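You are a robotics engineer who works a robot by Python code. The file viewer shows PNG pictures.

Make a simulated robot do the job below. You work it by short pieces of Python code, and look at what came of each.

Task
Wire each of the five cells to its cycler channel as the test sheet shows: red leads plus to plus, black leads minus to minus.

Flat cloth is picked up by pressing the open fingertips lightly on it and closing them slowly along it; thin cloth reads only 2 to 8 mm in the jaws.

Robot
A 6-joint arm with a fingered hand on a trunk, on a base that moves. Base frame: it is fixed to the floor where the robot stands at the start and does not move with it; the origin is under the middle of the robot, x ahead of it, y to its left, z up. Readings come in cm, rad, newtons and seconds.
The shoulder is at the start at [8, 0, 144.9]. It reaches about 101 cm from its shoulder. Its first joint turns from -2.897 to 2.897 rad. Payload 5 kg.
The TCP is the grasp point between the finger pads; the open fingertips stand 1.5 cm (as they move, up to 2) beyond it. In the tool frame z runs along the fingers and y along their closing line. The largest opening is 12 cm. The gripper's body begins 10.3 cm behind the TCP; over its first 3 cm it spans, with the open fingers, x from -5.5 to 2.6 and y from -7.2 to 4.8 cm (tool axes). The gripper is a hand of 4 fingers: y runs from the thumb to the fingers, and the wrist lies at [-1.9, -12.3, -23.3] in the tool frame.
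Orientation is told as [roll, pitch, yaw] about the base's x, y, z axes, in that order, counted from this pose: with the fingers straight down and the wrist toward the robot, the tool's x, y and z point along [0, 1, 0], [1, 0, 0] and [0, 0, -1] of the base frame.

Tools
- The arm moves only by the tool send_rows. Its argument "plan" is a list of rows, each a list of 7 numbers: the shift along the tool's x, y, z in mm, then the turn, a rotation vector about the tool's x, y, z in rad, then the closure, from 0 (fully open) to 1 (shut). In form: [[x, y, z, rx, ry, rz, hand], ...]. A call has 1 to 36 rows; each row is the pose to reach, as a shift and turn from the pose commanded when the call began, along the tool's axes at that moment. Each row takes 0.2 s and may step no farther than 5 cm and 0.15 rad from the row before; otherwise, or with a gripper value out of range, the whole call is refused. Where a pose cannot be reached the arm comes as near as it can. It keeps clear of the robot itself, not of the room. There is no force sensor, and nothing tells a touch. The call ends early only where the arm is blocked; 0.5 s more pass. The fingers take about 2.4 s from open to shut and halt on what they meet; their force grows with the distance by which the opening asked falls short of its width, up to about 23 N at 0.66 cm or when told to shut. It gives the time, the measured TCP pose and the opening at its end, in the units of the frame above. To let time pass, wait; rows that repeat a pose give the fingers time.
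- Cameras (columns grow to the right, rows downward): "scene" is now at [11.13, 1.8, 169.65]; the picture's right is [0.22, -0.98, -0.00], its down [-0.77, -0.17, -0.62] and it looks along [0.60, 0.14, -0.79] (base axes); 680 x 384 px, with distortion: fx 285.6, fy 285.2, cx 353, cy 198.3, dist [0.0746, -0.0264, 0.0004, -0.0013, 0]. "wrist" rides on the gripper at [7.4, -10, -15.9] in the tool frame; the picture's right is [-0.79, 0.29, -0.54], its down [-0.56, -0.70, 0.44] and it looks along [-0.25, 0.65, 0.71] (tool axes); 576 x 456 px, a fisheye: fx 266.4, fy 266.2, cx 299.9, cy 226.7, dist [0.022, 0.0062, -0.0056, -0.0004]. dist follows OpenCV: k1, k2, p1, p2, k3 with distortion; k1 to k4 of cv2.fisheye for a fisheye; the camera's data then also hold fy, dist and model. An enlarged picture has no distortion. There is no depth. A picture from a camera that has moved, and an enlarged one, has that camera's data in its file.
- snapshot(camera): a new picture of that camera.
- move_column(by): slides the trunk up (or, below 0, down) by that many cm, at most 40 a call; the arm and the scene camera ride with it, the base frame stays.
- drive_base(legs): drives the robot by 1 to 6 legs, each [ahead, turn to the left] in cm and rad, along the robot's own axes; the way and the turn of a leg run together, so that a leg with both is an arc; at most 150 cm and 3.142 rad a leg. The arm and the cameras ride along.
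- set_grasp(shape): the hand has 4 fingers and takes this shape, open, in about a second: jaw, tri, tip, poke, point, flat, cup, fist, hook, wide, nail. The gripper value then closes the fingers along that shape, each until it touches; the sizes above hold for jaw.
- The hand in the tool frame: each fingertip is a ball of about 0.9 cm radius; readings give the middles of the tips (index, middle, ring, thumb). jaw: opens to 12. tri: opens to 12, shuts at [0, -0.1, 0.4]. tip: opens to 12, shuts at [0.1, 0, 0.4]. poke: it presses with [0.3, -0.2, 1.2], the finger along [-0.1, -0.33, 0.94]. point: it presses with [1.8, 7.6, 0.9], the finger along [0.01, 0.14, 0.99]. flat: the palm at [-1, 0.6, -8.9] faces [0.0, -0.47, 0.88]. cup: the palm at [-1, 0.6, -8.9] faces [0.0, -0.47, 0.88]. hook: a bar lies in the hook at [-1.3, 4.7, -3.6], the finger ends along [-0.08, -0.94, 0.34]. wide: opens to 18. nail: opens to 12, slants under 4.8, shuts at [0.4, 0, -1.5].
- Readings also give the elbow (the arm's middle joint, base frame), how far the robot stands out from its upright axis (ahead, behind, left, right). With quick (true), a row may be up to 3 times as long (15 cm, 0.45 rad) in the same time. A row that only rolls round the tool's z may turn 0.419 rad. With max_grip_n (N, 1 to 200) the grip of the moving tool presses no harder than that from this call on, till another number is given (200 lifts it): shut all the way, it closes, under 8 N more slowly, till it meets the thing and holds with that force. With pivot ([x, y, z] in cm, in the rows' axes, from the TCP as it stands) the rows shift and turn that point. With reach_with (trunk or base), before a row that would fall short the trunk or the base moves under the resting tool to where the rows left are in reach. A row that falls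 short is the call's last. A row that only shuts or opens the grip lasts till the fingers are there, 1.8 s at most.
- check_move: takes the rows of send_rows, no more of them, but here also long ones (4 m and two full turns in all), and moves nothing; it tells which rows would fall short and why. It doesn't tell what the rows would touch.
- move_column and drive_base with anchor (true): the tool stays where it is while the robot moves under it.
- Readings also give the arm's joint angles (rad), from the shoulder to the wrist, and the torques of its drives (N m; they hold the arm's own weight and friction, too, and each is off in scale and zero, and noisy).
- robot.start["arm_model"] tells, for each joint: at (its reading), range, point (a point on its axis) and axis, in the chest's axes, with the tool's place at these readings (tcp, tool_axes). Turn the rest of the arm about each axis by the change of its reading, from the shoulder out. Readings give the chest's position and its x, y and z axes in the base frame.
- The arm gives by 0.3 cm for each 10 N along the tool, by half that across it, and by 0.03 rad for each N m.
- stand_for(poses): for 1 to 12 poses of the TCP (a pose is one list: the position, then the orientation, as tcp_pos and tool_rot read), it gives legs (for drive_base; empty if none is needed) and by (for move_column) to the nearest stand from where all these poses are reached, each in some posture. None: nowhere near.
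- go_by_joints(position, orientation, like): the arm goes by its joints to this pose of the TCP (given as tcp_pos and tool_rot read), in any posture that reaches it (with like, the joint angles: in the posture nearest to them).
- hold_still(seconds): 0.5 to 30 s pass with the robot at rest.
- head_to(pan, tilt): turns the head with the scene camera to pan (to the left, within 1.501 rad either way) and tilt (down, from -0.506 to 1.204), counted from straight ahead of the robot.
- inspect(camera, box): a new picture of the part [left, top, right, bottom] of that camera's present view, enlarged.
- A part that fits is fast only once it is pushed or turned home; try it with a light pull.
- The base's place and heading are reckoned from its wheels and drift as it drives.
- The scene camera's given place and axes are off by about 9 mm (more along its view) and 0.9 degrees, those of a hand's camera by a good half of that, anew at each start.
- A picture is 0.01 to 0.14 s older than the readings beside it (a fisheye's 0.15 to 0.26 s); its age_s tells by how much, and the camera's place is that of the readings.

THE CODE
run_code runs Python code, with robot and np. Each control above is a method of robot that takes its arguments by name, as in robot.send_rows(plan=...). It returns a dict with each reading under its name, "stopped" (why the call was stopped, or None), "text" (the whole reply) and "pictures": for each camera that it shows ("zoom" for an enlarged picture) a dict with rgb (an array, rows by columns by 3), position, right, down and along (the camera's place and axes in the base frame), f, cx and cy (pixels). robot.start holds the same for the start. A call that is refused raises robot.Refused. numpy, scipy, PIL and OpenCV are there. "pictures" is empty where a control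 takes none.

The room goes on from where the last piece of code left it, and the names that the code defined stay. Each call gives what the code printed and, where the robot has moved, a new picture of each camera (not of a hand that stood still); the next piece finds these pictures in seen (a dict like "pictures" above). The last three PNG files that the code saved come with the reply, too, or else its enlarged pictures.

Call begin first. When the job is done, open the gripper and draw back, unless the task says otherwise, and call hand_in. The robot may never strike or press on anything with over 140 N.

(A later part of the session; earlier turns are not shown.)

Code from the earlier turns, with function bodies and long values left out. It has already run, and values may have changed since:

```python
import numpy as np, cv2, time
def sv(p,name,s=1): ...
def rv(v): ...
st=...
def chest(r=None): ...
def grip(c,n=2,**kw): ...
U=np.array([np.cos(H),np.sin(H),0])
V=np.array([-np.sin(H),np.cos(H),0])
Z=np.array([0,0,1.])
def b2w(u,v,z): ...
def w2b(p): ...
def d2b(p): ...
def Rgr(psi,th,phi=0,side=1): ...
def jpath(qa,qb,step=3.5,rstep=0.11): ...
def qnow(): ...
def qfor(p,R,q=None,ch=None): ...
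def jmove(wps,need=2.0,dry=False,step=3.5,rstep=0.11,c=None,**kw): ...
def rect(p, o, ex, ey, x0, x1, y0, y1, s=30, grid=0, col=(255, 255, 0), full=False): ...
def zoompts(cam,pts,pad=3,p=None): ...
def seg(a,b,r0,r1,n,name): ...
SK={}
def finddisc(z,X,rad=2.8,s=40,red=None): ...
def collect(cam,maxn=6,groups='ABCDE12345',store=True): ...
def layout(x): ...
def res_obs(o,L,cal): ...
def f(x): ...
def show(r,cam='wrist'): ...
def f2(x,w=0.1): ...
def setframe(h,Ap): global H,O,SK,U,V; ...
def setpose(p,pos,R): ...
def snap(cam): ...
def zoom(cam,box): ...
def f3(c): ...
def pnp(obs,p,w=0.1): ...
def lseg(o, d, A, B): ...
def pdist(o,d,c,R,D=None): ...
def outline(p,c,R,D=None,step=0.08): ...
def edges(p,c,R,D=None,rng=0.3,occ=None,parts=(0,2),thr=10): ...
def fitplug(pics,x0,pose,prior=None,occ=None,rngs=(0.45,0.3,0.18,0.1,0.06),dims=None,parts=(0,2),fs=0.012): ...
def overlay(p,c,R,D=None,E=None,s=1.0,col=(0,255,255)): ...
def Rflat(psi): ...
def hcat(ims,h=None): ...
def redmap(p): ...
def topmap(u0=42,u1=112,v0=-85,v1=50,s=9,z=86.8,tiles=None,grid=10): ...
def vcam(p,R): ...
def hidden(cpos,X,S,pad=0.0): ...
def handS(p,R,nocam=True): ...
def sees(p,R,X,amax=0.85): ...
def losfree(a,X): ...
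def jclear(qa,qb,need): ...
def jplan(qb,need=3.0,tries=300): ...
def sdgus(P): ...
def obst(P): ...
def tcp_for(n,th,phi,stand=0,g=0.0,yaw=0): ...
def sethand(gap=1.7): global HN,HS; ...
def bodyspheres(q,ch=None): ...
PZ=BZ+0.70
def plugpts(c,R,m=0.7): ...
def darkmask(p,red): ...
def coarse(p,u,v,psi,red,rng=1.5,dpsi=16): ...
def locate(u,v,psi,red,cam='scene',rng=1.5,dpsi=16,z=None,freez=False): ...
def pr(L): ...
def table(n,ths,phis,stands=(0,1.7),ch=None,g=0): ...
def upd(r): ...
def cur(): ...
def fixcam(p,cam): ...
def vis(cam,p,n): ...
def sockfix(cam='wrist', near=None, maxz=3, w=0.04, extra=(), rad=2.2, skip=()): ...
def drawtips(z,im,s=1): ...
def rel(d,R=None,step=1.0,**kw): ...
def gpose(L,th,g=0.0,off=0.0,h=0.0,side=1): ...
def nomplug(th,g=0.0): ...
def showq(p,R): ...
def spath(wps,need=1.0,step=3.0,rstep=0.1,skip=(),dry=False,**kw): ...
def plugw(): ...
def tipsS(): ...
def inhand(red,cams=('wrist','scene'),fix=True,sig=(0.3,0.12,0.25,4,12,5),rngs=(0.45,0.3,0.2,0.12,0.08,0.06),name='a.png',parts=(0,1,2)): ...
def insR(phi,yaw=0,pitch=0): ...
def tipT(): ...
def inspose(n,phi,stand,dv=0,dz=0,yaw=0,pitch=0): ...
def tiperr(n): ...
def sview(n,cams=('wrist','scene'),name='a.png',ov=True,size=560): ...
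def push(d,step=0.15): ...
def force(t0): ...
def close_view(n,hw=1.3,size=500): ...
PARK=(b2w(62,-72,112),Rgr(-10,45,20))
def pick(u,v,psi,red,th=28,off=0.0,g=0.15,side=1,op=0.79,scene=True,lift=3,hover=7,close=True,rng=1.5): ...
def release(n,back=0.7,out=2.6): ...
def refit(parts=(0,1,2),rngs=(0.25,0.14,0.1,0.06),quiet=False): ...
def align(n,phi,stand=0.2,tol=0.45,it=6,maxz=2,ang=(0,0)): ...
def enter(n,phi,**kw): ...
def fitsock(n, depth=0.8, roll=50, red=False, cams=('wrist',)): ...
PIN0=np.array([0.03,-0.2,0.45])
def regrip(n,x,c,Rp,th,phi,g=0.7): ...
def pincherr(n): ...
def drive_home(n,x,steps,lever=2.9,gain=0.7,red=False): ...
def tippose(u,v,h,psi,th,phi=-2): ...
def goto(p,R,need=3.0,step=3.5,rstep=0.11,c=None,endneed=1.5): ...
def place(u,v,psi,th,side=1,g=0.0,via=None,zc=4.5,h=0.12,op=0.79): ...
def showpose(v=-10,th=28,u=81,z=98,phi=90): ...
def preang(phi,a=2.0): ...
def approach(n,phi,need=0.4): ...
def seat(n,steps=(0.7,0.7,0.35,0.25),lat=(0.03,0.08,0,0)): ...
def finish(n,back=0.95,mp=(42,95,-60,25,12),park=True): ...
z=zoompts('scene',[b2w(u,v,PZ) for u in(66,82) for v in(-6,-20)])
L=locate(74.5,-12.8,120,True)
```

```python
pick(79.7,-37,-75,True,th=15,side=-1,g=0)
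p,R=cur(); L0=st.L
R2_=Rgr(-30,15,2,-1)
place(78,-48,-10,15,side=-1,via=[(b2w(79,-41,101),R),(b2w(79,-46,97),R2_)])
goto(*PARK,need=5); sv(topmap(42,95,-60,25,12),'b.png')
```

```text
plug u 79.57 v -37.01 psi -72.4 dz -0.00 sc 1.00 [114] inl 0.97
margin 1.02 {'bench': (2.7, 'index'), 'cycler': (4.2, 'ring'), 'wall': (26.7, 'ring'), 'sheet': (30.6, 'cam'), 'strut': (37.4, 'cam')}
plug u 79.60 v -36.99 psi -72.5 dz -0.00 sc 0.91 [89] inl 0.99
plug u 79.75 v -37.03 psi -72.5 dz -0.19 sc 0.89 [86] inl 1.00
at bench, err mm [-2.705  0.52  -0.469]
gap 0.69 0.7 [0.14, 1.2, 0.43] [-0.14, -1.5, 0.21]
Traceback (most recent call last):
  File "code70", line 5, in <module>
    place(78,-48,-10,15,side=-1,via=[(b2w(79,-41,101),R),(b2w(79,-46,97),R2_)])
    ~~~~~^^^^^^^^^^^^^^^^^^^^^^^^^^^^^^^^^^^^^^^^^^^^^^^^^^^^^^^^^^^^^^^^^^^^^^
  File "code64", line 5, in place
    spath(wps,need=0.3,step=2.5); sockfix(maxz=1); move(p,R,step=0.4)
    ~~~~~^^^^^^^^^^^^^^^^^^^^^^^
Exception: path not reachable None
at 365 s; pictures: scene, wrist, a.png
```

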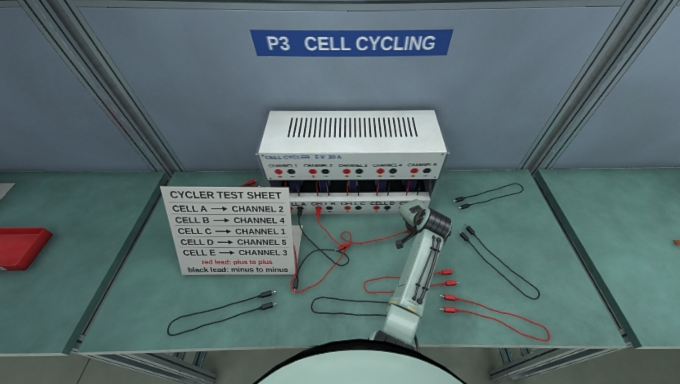

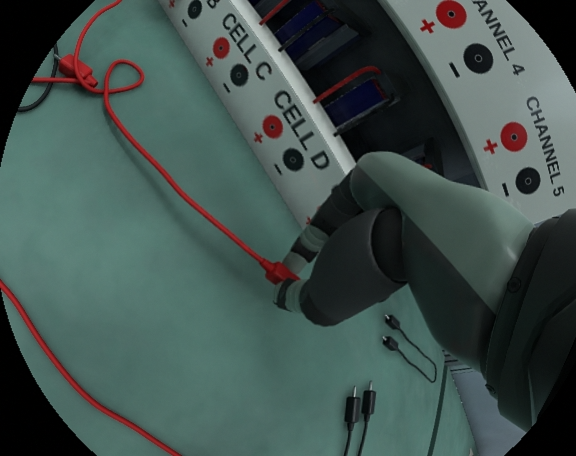

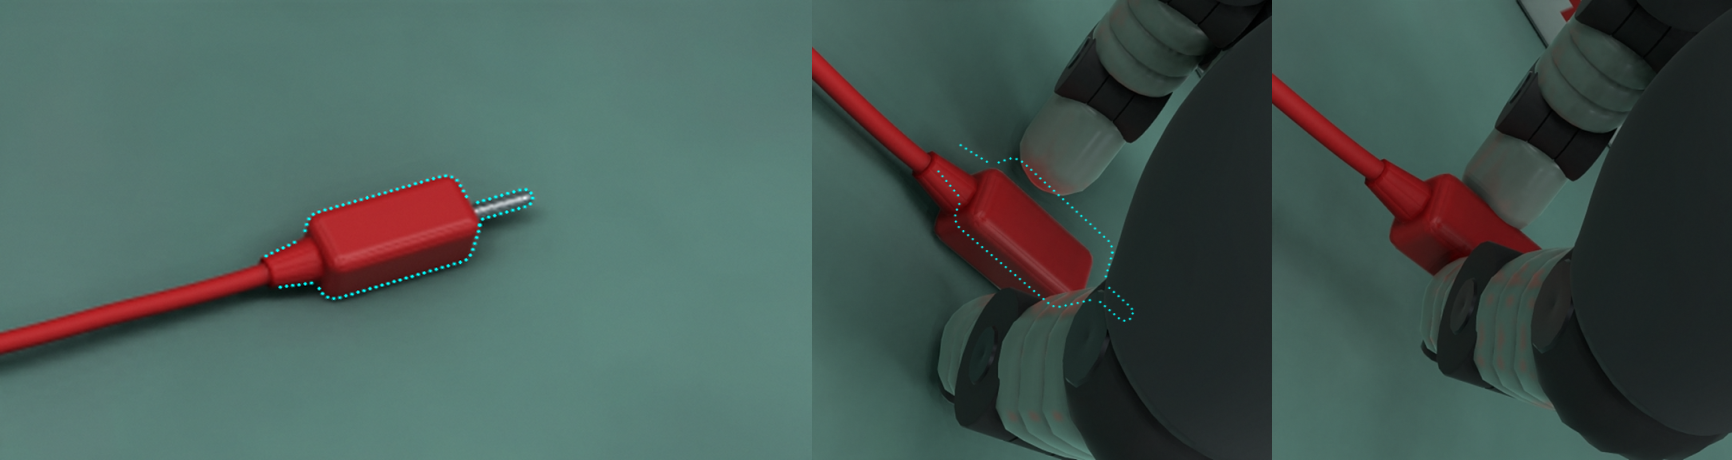

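```python
p,R=cur(); spath([(b2w(80,-38,102),R),(b2w(80,-46,99),R)],step=2)
sv(zoompts('scene',[b2w(u,v,z) for u in(66,88) for v in(0,-45) for z in(87,100)]),'a.png',1.5)
```

```text
at 368 s; pictures: scene, wrist, a.png
```

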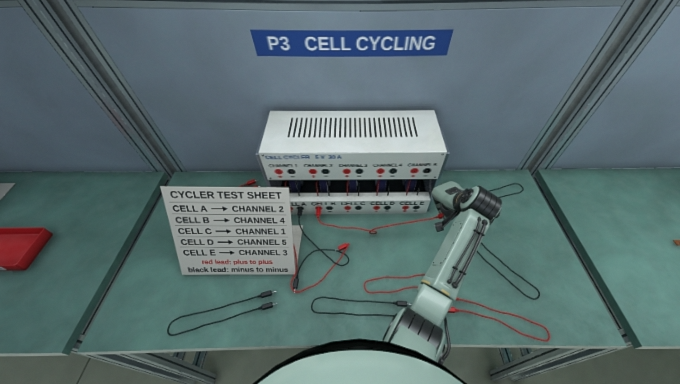

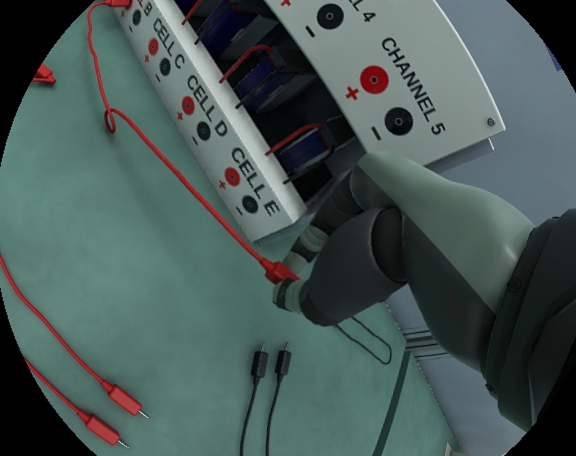

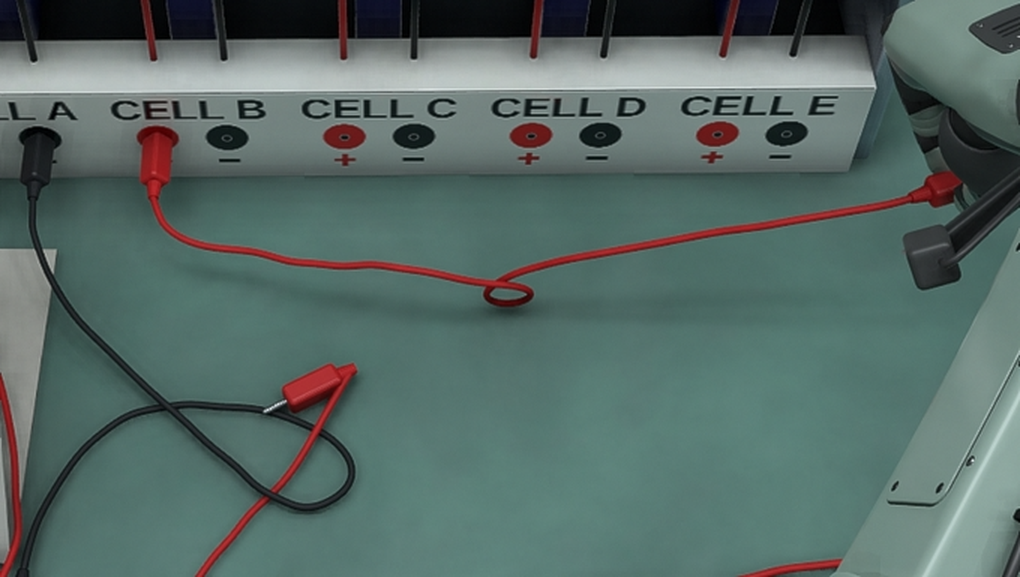

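```python
place(80,-44,-72,15,side=-1)
L=locate(74.5,-12.8,120,True); pr(L)
pick(L['u'],L['v'],L['psi'],True,th=20,g=-0.3,op=0.81,off=0.3,close=False)
```

```text
plug u 74.41 v -12.79 psi 118.5 dz -0.00 sc 0.86 [98] inl 0.77
plug u 74.42 v -12.79 psi 118.5 dz -0.00 sc 0.85 [97] inl 0.80
margin 0.71 {'bench': (2.8, 'index'), 'cycler': (6.9, 'ring'), 'wall': (29.4, 'ring'), 'sheet': (14.8, 'index'), 'strut': (19.0, 'index')}
plug u 74.30 v -12.82 psi 118.3 dz -0.00 sc 0.28 [30] inl 0.74
plug u 74.24 v -12.74 psi 117.6 dz -0.00 sc 0.47 [52] inl 0.98
at bench, err mm [ 0.052 -0.022  1.617]
at 380 s; pictures: scene, wrist, a.png
```

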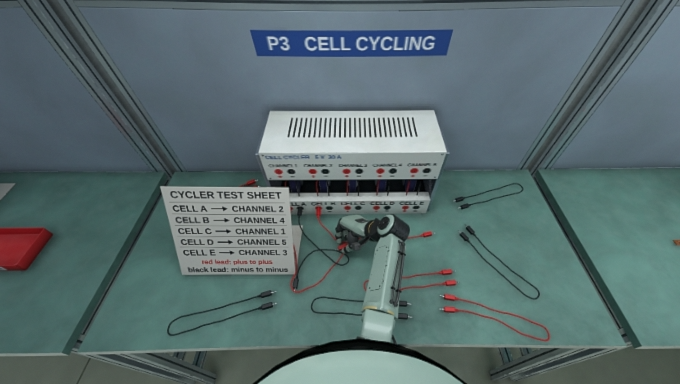

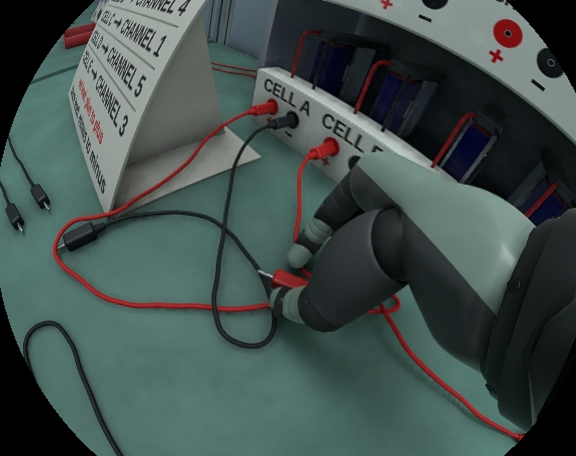

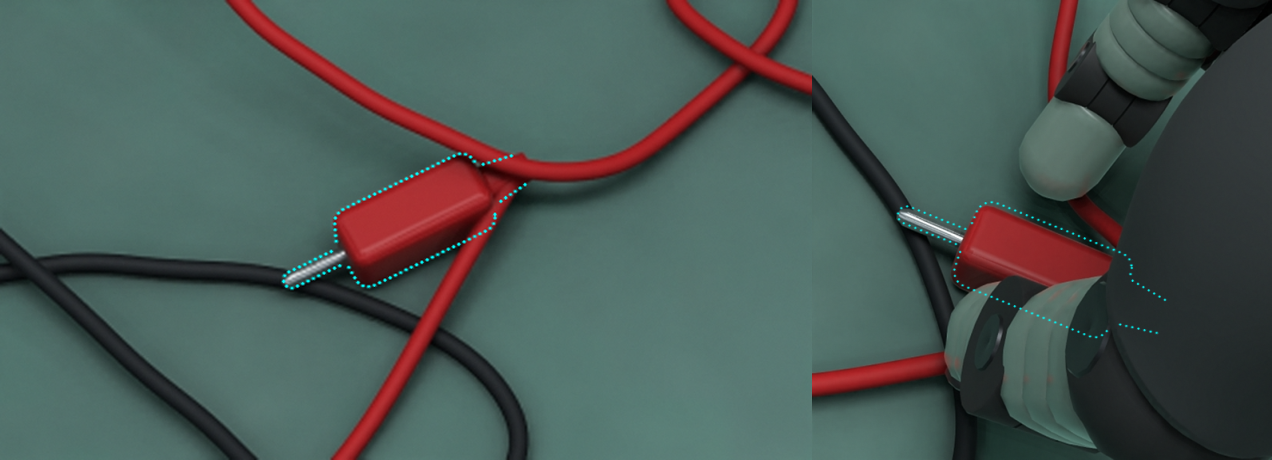

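```python
r=grip(1.0); sethand(1.4); print(r['finger_gap'],r['fingertips'])
a=st.L['R'][:,0]; p,R=cur(); spath([(p+Z*1.2+a*1.0,R),(p+Z*2.5+a*3,R),(p+Z*6+a*4-U*2,R)],need=-0.5,step=0.8); print(st.r['finger_gap'],st.r['fingertips'])
sv(hcat([zoom('wrist',[215,195,365,345]),zoom('scene',[280,205,420,300])],520),'a.png')
```

```text
0.78 [[0.21, 1.09, 0.4], [-1.07, -0.51, -6.39], [-3.32, -0.78, -7.25], [0.1, -1.5, 0.37]]
0.5 [[0.4, 0.53, 0.28], [-1.09, -0.14, -6.9], [-3.26, -0.46, -7.89], [-0.2, -0.75, 0.09]]
at 385 s; pictures: scene, wrist, a.png
```

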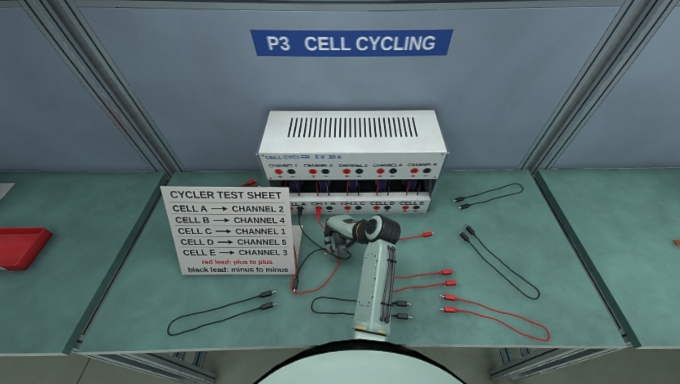

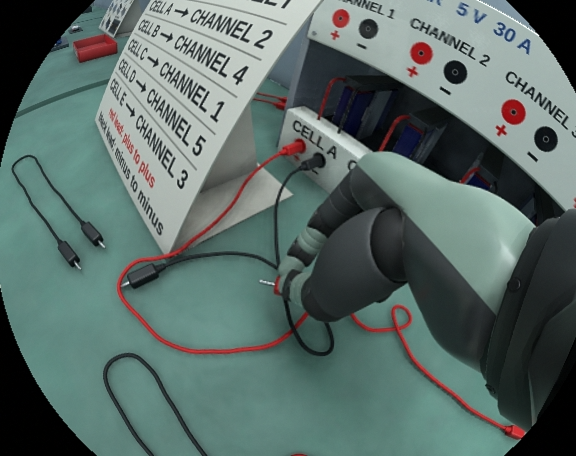

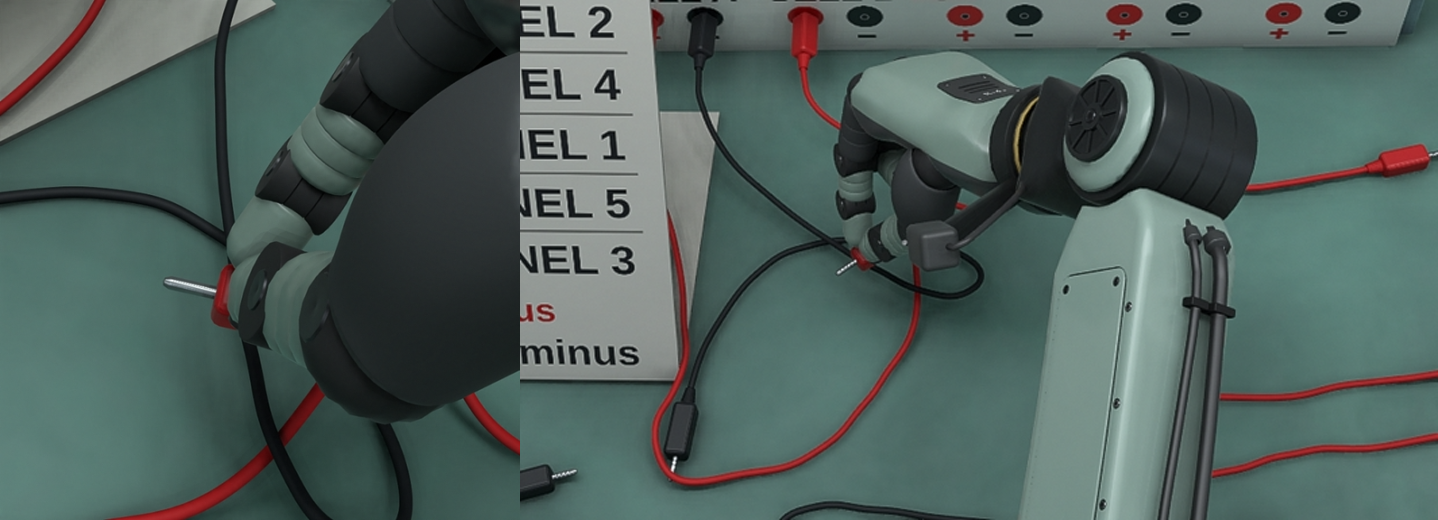

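```python
rel(Z*4-V*2,step=1); print(st.r['finger_gap'],st.r['fingertips'])
sv(hcat([zoom('wrist',[215,195,365,345]),zoom('scene',[280,205,420,300])],520),'a.png')
```

```text
0.5 [[0.4, 0.53, 0.28], [-1.09, -0.14, -6.9], [-3.26, -0.46, -7.89], [-0.2, -0.75, 0.09]]
at 387 s; pictures: scene, wrist, a.png
```

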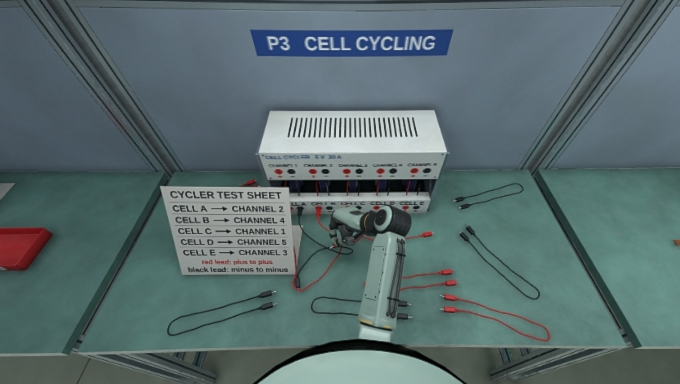

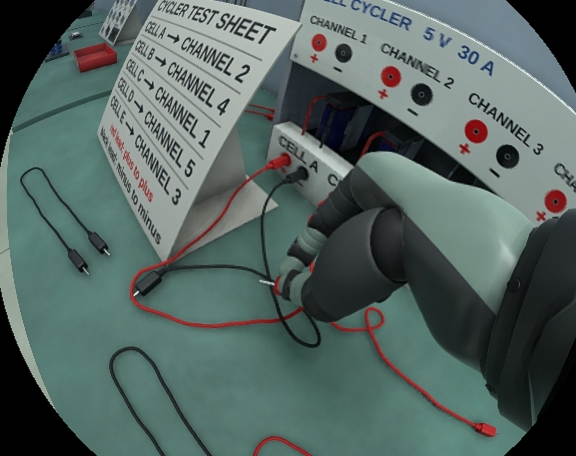

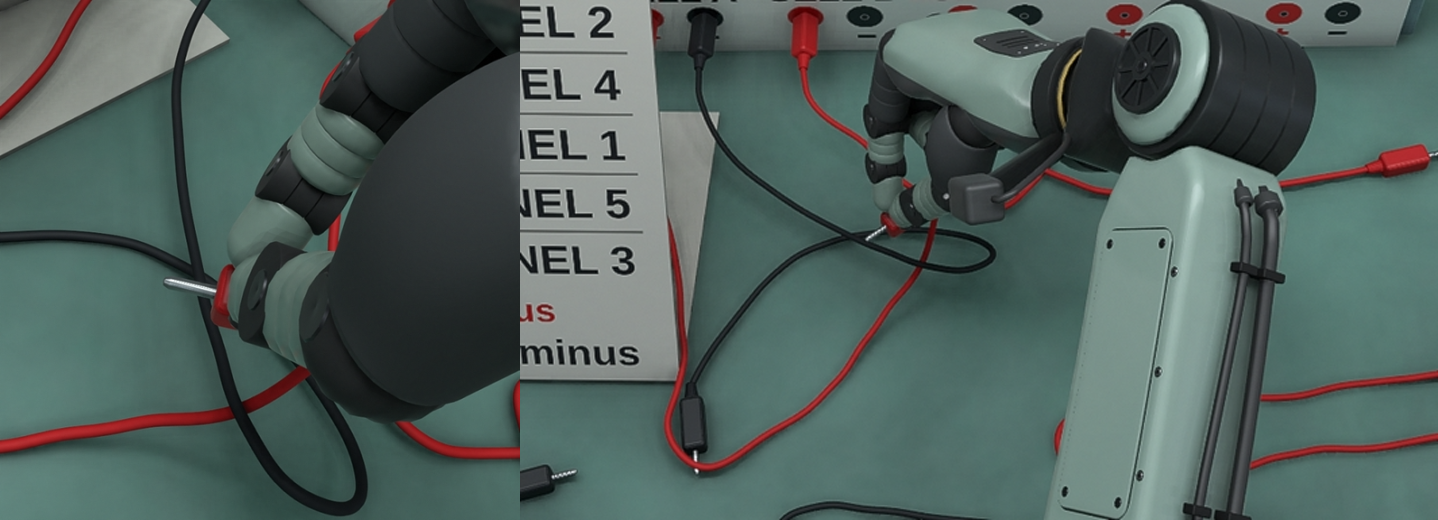

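```python
place(61.5,-13.5,105,20,g=-0.3,h=1.0,zc=5)
goto(*PARK,need=5); sv(topmap(42,95,-60,25,12),'b.png')
```

```text
at 397 s; pictures: scene, wrist, b.png
```

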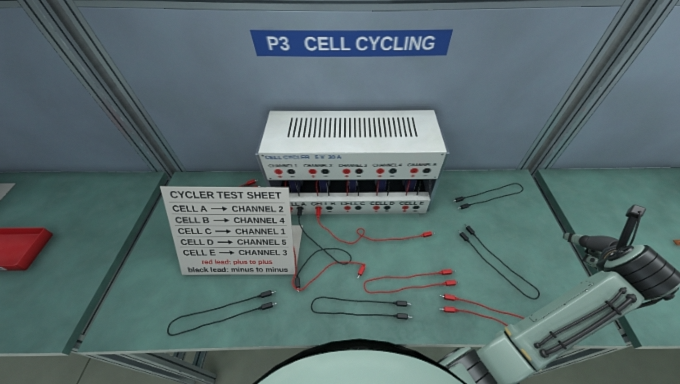

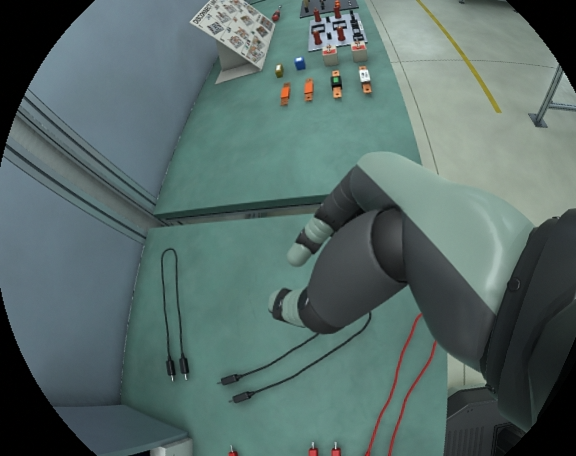

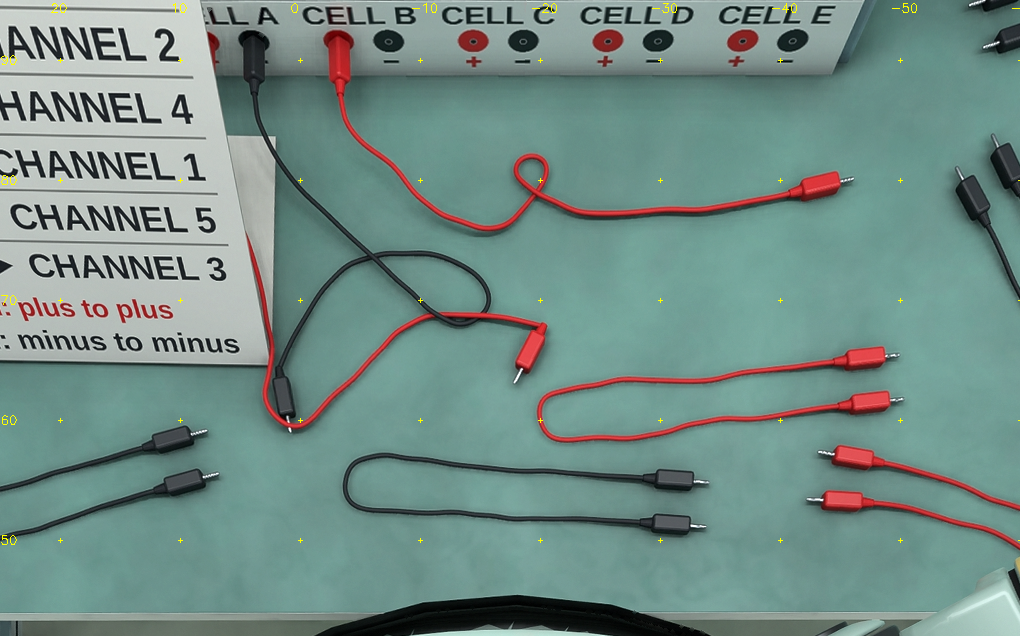

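```python
pick(78.7,-56,25,False,th=28,g=0.5,off=-0.25)
```

```text
plug u 78.40 v -55.97 psi 28.3 dz -0.00 sc 0.99 [117] inl 0.97
margin 1.08 {'bench': (2.5, 'ring'), 'cycler': (15.9, 'thumb'), 'wall': (31.8, 'index'), 'sheet': (42.4, 'upper'), 'strut': (47.3, 'upper')}
plug u 78.39 v -55.79 psi 27.8 dz -0.00 sc 0.56 [60] inl 0.95
plug u 78.38 v -55.86 psi 27.7 dz -0.00 sc 0.64 [77] inl 0.94
at bench, err mm [0.505 0.477 1.007]
gap 0.97 0.91 [0.21, 1.3, 0.39] [0.02, -1.51, 0.33]
at 406 s; pictures: scene, wrist, a.png
```

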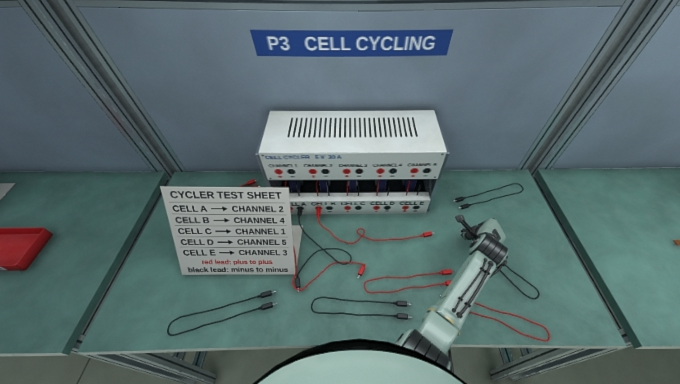

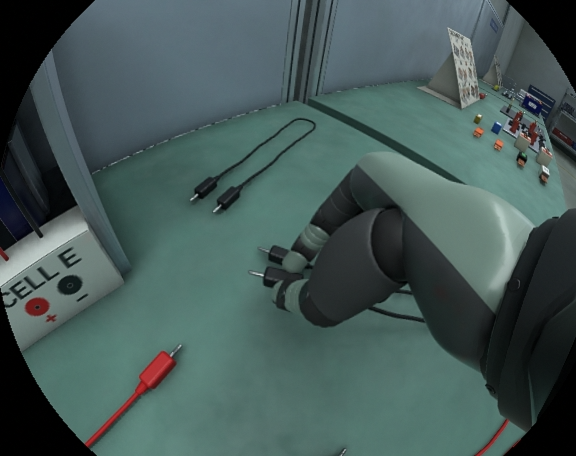

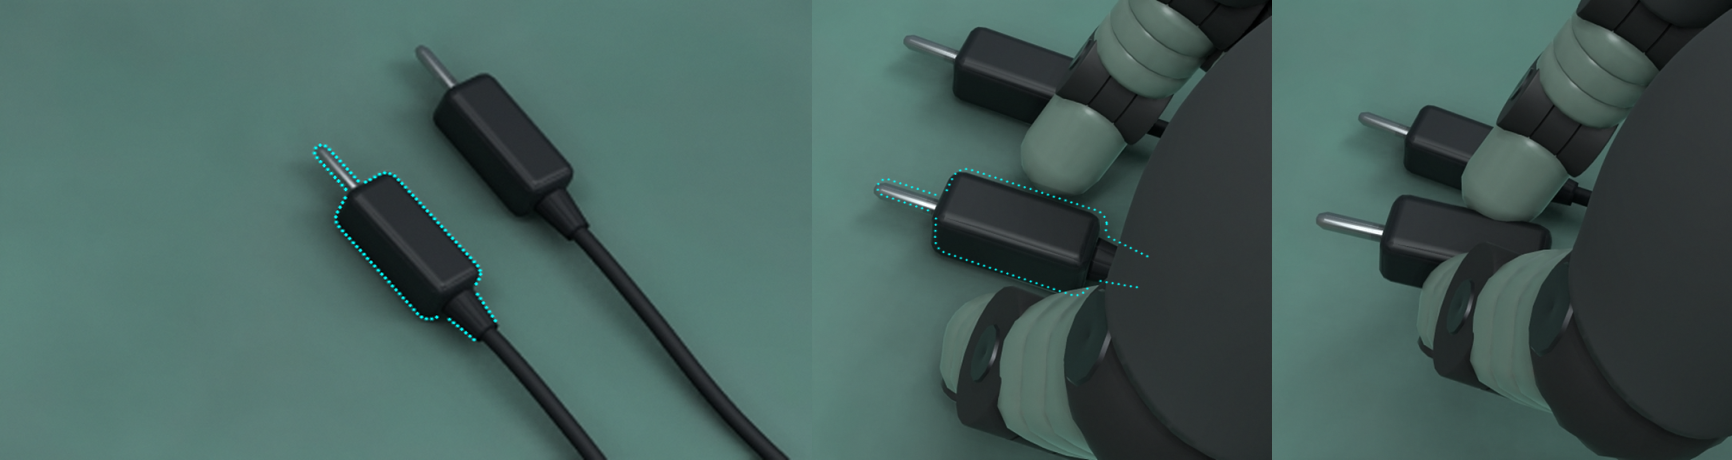

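```python
p,R=cur(); spath([(p+Z*7-U*2,R),(b2w(73,-30,97),Rgr(20,28,30)),(b2w(76,-14,98),Rgr(0,28,70)),showpose(-12)],step=2.5)
st.pl=(st.pl[0]+np.array([0,0,0.1]),rv([0,0,-0.1])@st.pl[1])
inhand(False,sig=(0.3,0.15,0.3,4,12,8),name='b.png')
e=approach('B-',50)
```

```text
fix [(5, [-0.5, -0.7, 1.8], 0.01), (4, [1.7, 0.4, -1.1], 0.03)]
inhand c [ 0.383 -0.194  1.187] th 27.5 yaw 1.0 roll 3.8 tip [ 3.034 -0.141  2.569] [70, 87] inl 0.73
  refit x mm [-0.53 -0.27 -1.28] tip shift [-0.84 -1.33  0.46] [74] inl 0.81
  tip err mm [-8.08  0.14 -0.57] ang [ 0.8 -0.6] B-C+C- rms 0.03
  refit x mm [ 0.02  0.01 -0.2 ] tip shift [-0.03 -0.17  0.09] [76] inl 0.91
  tip err mm [-3.04  0.92 -0.46] ang [-0.5 -1.4] B-C+C- rms 0.03
  tip err mm [-1.69 -0.28  0.32] ang [-0.5 -1.3] C+C-D+D- rms 0.01
  refit x mm [-0.63 -0.02 -0.6 ] tip shift [-0.73 -0.49  0.01] [47] inl 0.94
entered [ 3.34   0.128 -0.526] [ 0.577 -0.999] F [ 3.376  0.696 -0.837]
at 418 s; pictures: scene, wrist, b.png, a.png
```

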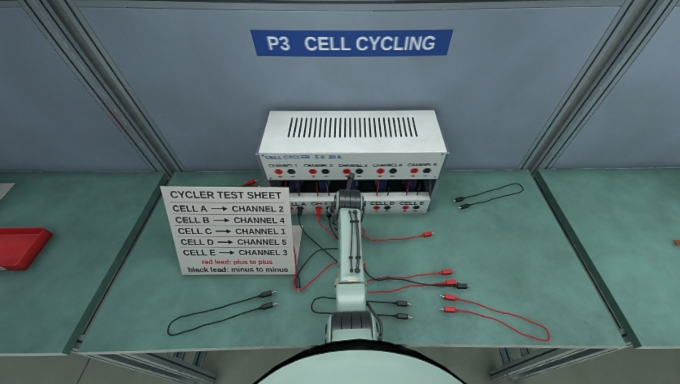

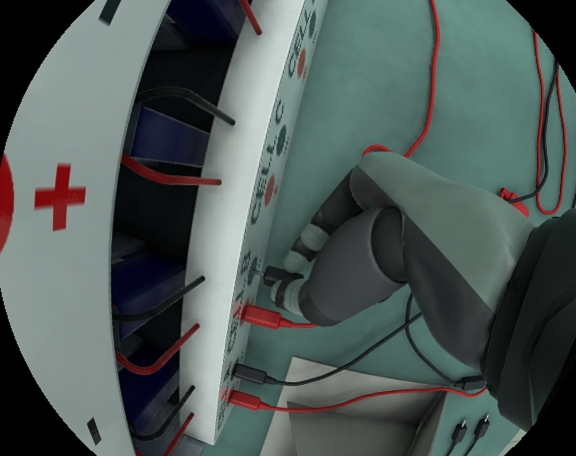

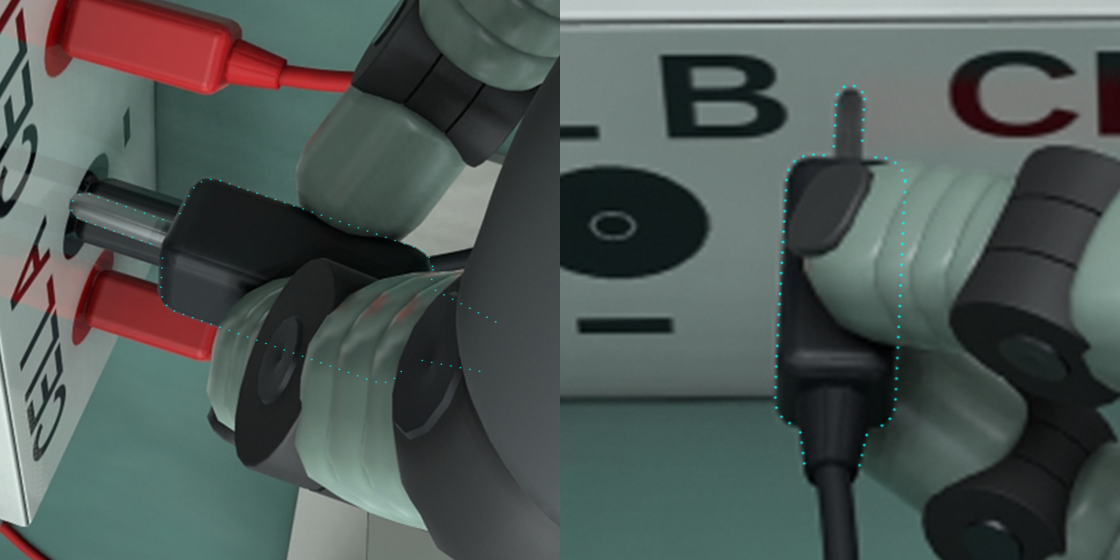

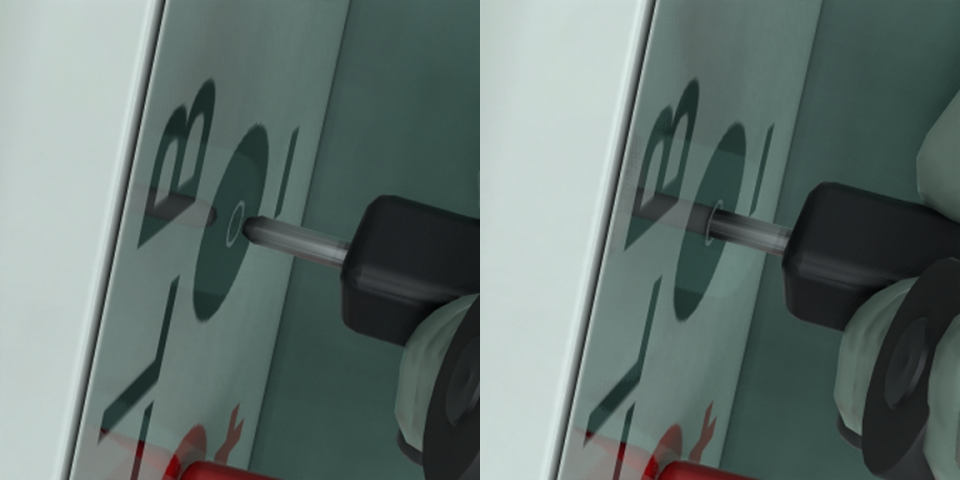

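```python
sv(hcat(seat('B-',lat=(0.05,0.1,0,0))),'a.png')
```

```text
push 0.7 [10.3  1.2  2.1] [4.  3.1 0.3] [0.21, 1.14, 0.38] [-0.13, -1.3, 0.29]
push 0.7 [11.8  1.3  1.3] [13.7  3.7 -1.8] [0.33, 1.26, 0.45] [-0.13, -1.3, 0.29]
push 0.35 [15.5 -0.2  1.6] [17.6  3.4 -1.1] [0.33, 1.26, 0.45] [-0.13, -1.3, 0.29]
push 0.25 [17.2  1.   0.4] [16.8  4.6  0.6] [0.34, 1.3, 0.51] [-0.54, -1.24, 0.3]
at 422 s; pictures: scene, wrist, a.png
```

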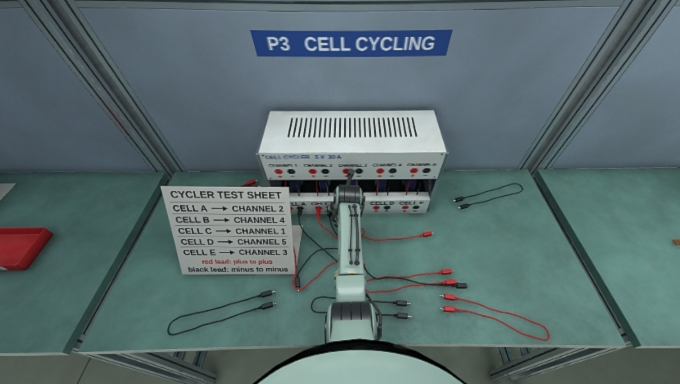

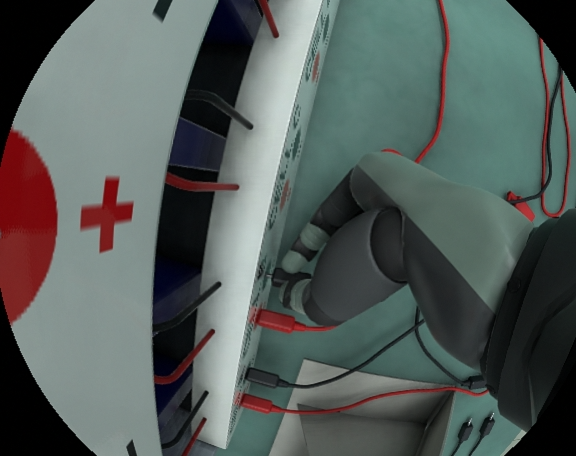

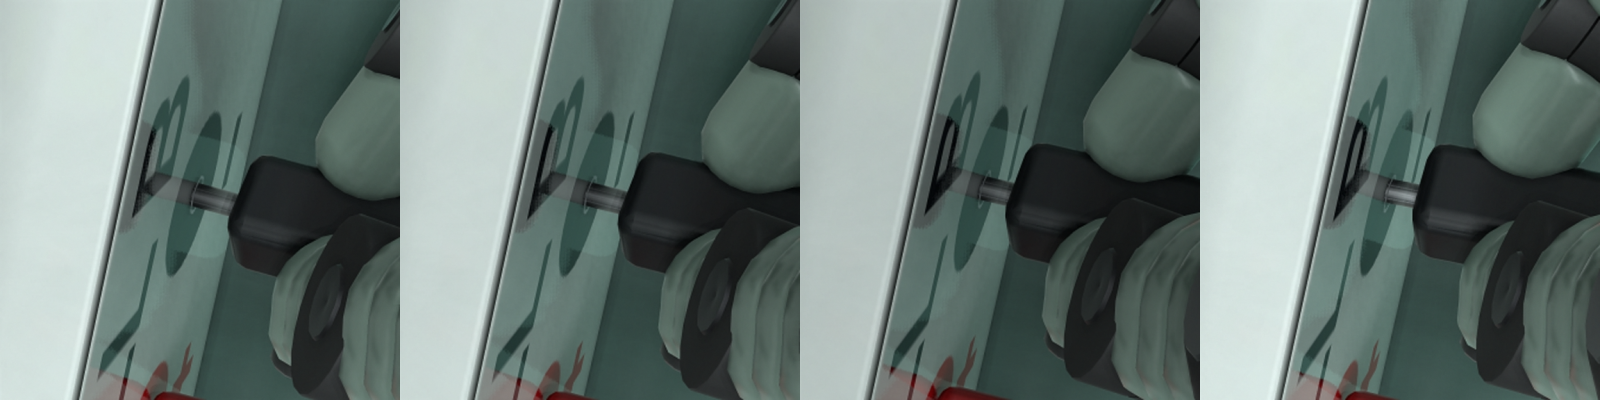

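```python
def fitsock2(n,depth=0.8,roll=50):
    # tilt only across the line of sight; front face kept out of the mirror image
    z=zoompts('wrist',plugpts(SK[n]-U*(2.99-depth),Rflat(0),0.6),pad=1); d=SK[n]-U*2-z['position']; d-=U*(d@U); d/=np.linalg.norm(d)
    def pose(x):
        R=rv(d*x[1]/3)@rv(U*x[2]/3)@Rflat(0); return SK[n]-R[:,0]*(2.99-x[0]),R
    x0=np.array([depth,0,np.radians(roll)*3])
    x,inf=fitplug([z],x0,pose,prior=lambda x:(x-x0)/np.array([0.5,0.3,0.5])*0.012,occ=tipsS(),rngs=(0.35,0.2,0.12,0.08,0.06),parts=(0,2))
    c,R=pose(x); off=(c-SK[n])-U*((c-SK[n])@U)
    print('  ',n,'depth mm %.1f tilt %.1f roll %.1f'%(x[0]*10,*np.degrees(x[1:]/3)),inf['n'],'inl %.2f'%inf['inl'])
    return dict(depth=x[0],tilt=np.degrees(x[1]/3),roll=np.degrees(x[2]/3),c=c,R=R,los=d,off=off,im=overlay(z,c,R))
def regrip(n,th,phi,g=0.8,depth=0.85,unload=(0.65,0.45)):
    for d in unload: push(-d)
    print('unloaded',force(st.t0)); grip(0.8); sethand(2.4); sockfix(maxz=2); F=fitsock2(n,depth,phi); ims=[F['im']]
    R=Rgr(0,th,phi); pt=F['c']-F['R'][:,0]*g-Z*0.05; p=pt-R@PIN0
    for k in range(3):
        if k and np.linalg.norm(p-cur()[0])<0.09: break
        spath([(p-U*0.25,R),(p,R)],need=0.05,step=0.5); sockfix(maxz=2)
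    print('regrip err',d2b(cur()[0]-p)*10); st.t0=np.array(st.r['joint torques'])
    grip(1.0); sethand(1.4); sockfix(maxz=2); F=fitsock2(n,F['depth'],phi); p,R=cur(); st.pl=(R.T@(F['c']-Z*0.04-p),R.T@F['R']); ims.append(F['im'])
    return F,ims
def drive(n,F,steps,gain=0.7):
    ims=[]
    for d in steps:
        c,Rp=plugw(); o=(c-SK[n]); lat=-(F['los']*(o@F['los'])*0.6+F['off']*1.3)*gain
        if np.linalg.norm(lat)>0.15: lat*=0.15/np.linalg.norm(lat)
        if F['depth']>1.08: lat*=0
        rel(U*d+lat,step=0.15); s=sockfix(maxz=2); F=fitsock2(n,min(1.35,F['depth']+d*0.4),F['roll']); ims.append(close_view(n,size=400))
        print('   push',d,'lat',np.round(d2b(lat)[1:]*10,1),'F',np.round(force(st.t0),1),len(s['n']),st.r['fingertips'][0],st.r['fingertips'][3])
    return F,ims
F,ims=regrip('B-',29,50); sv(hcat(ims,420),'b.png')
F,ims=drive('B-',F,(0.35,0.35,0.35,0.3)); sv(hcat(ims),'a.png')
```

```text
unloaded [2.715 1.734 2.539]
   B- depth mm 9.0 tilt -1.4 roll 40.2 [67] inl 0.94
regrip err [-0.202 -0.328 -0.513]
   B- depth mm 8.9 tilt -1.8 roll 43.3 [76] inl 0.91
   B- depth mm 8.8 tilt -2.2 roll 42.9 [76] inl 0.90
   push 0.35 lat [0.5 0.4] F [4.6 1.8 0.9] 4 [0.22, 1.23, 0.52] [-0.13, -1.48, 0.26]
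   B- depth mm 9.0 tilt -1.2 roll 42.7 [76] inl 0.95
   push 0.35 lat [0.6 0.5] F [9.6 2.3 2. ] 4 [0.22, 1.23, 0.52] [-0.13, -1.48, 0.26]
   B- depth mm 12.3 tilt -1.9 roll 42.7 [75] inl 0.83
   push 0.35 lat [0.1 0.8] F [9.8 1.5 2.4] 4 [0.22, 1.23, 0.52] [-0.13, -1.48, 0.26]
   B- depth mm 13.9 tilt -1.9 roll 41.3 [71] inl 0.69
   push 0.3 lat [0. 0.] F [13.6  1.6  3.2] 3 [0.22, 1.23, 0.52] [-0.13, -1.48, 0.26]
at 433 s; pictures: scene, wrist, b.png, a.png
```

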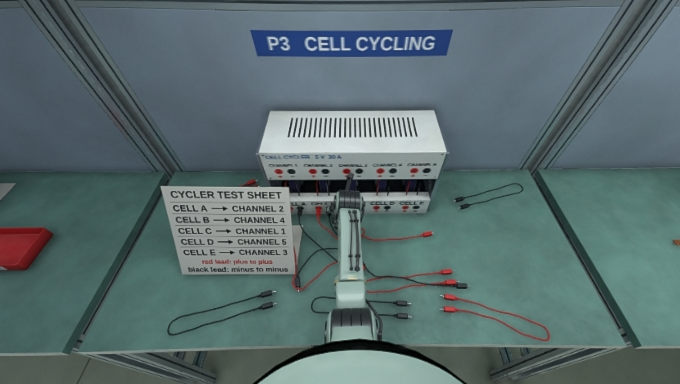

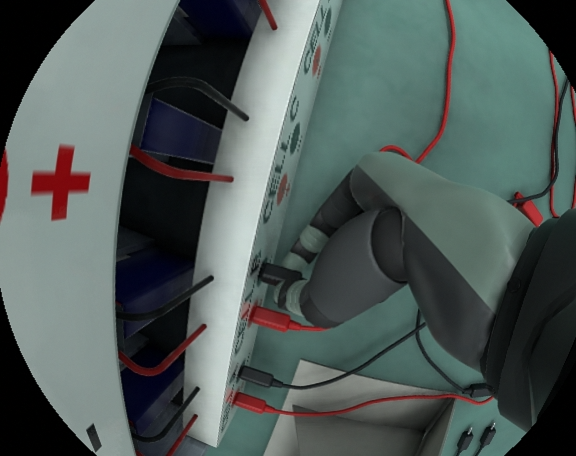

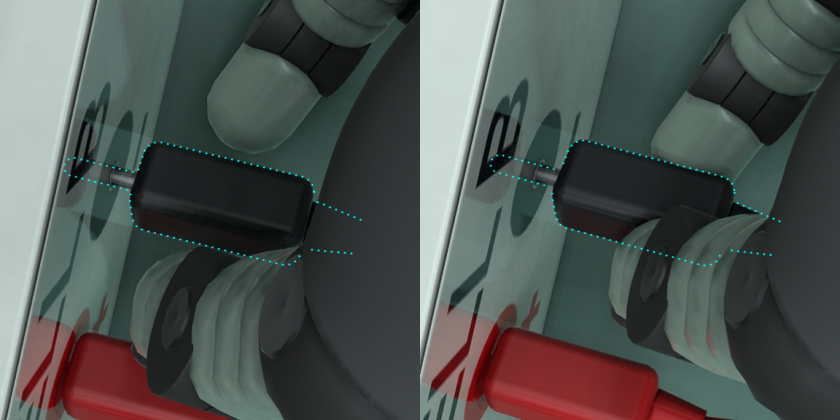

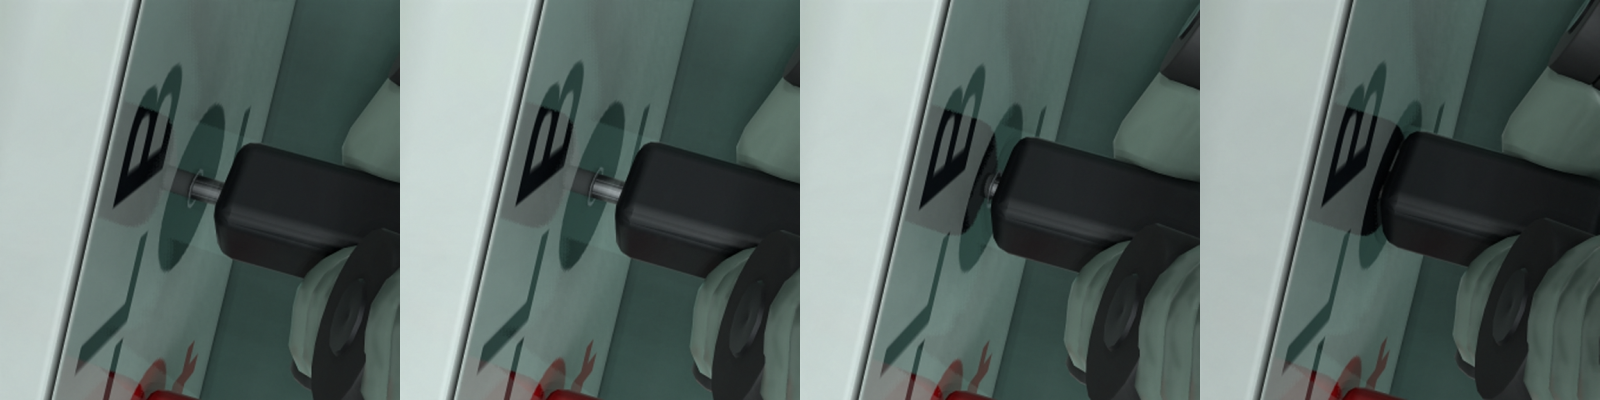

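```python
push(0.2); print(force(st.t0)); finish('B-',back=0.95,mp=(42,95,-75,25,11))
```

```text
[18.419  2.257 -0.915]
unloaded [1.284 0.491 3.403]
pull [-2.4    1.206  3.357]
at 446 s; pictures: scene, wrist, a.png, b.png
```

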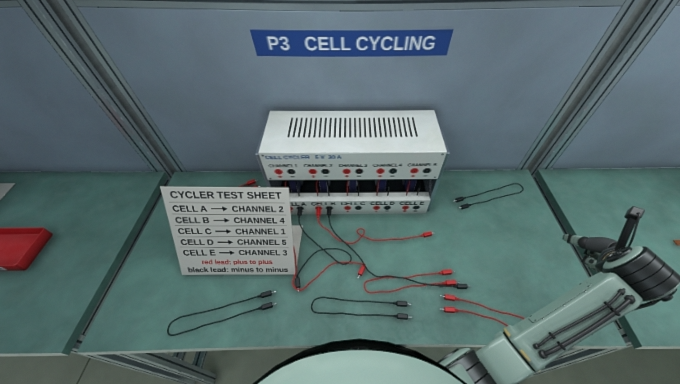

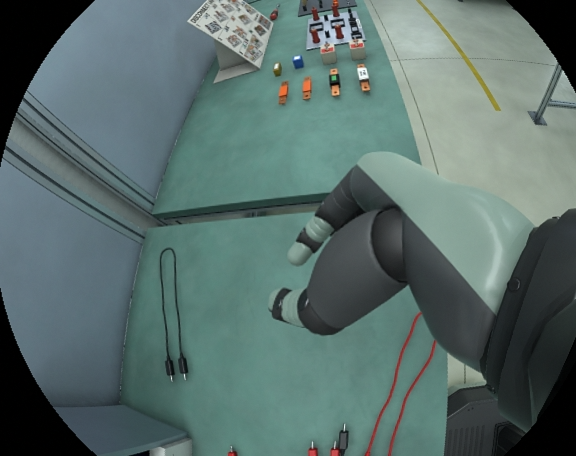

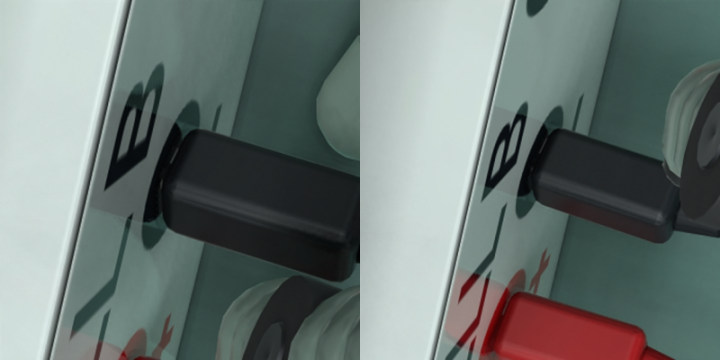

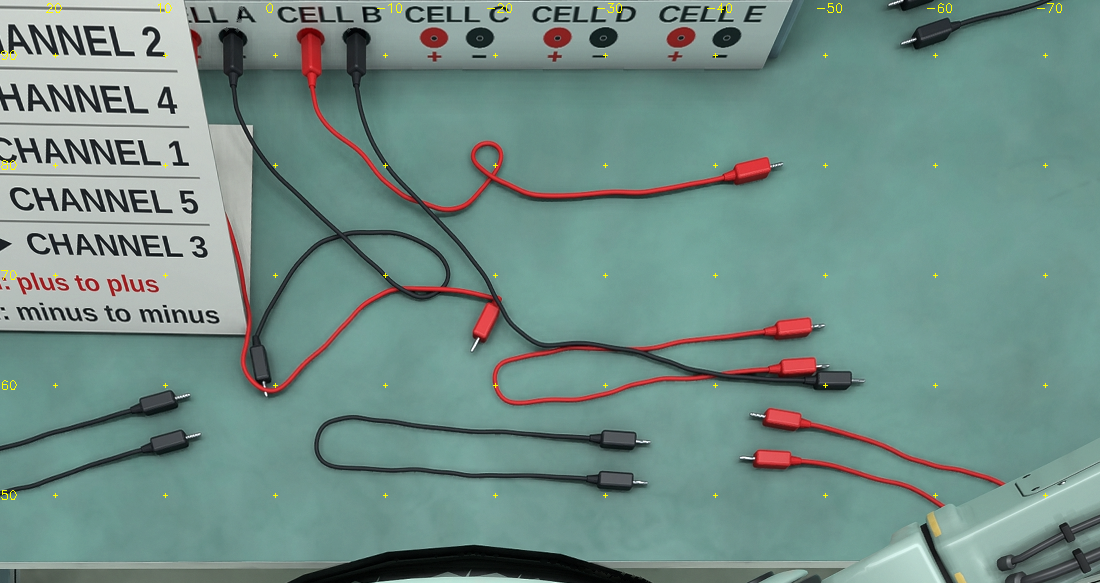

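```python
c,C=chest(); print(w2b(c))
for nm,(u,v,psi) in dict(K3a=(55,-31.2,-93),K3b=(51.3,-31,-93),R3=(65.2,-47,-86),K1=(58.3,10.6,-75),K5=(92.2,-59.7,110),K2b=(62,1.4,185)).items():
    print(nm,[[round(float(qfor(*gpose(dict(u=u,v=v,psi=psi,R=Rflat(psi)),th),ch=(c+Z*dz,C))[1]),2) for th in(15,28)] for dz in(-10,0,3,6)])
pick(60.3,-50.7,-92,False,th=15,side=-1,g=-0.6,off=-0.2,op=0.81)
```

```text
[ 13.382 -16.195 149.912]
K3a [[-0.52, -0.47], [-0.26, -0.22], [-0.18, -0.14], [-0.08, -0.05]]
K3b [[-0.55, -0.49], [-0.29, -0.25], [-0.2, -0.17], [-0.12, -0.09]]
R3 [[-0.18, -0.12], [0.11, 0.08], [0.17, -0.02], [-9.0, -9.0]]
K1 [[-0.41, -0.37], [-0.06, -9.0], [0.14, -9.0], [-9.0, -9.0]]
K5 [[-9.0, -9.0], [-9.0, -9.0], [-9.0, -9.0], [-9.0, -9.0]]
K2b [[0.01, -0.06], [0.22, 0.17], [0.29, 0.25], [0.37, 0.37]]
plug u 60.25 v -50.58 psi -85.9 dz 0.00 sc 0.89 [92] inl 0.48
margin 0.87 {'bench': (2.7, 'index'), 'cycler': (24.5, 'index'), 'wall': (46.5, 'index'), 'sheet': (44.1, 'upper'), 'strut': (47.7, 'upper')}
plug u 60.22 v -50.31 psi -90.5 dz 0.00 sc 0.96 [96] inl 0.54
plug u 60.17 v -50.35 psi -90.1 dz 0.00 sc 0.89 [78] inl 0.57
at bench, err mm [-1.337  0.87  -0.152]
gap 1.22 1.28 [0.19, 1.31, 0.52] [0.14, -1.67, 0.32]
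at 457 s; pictures: scene, wrist, a.png
```

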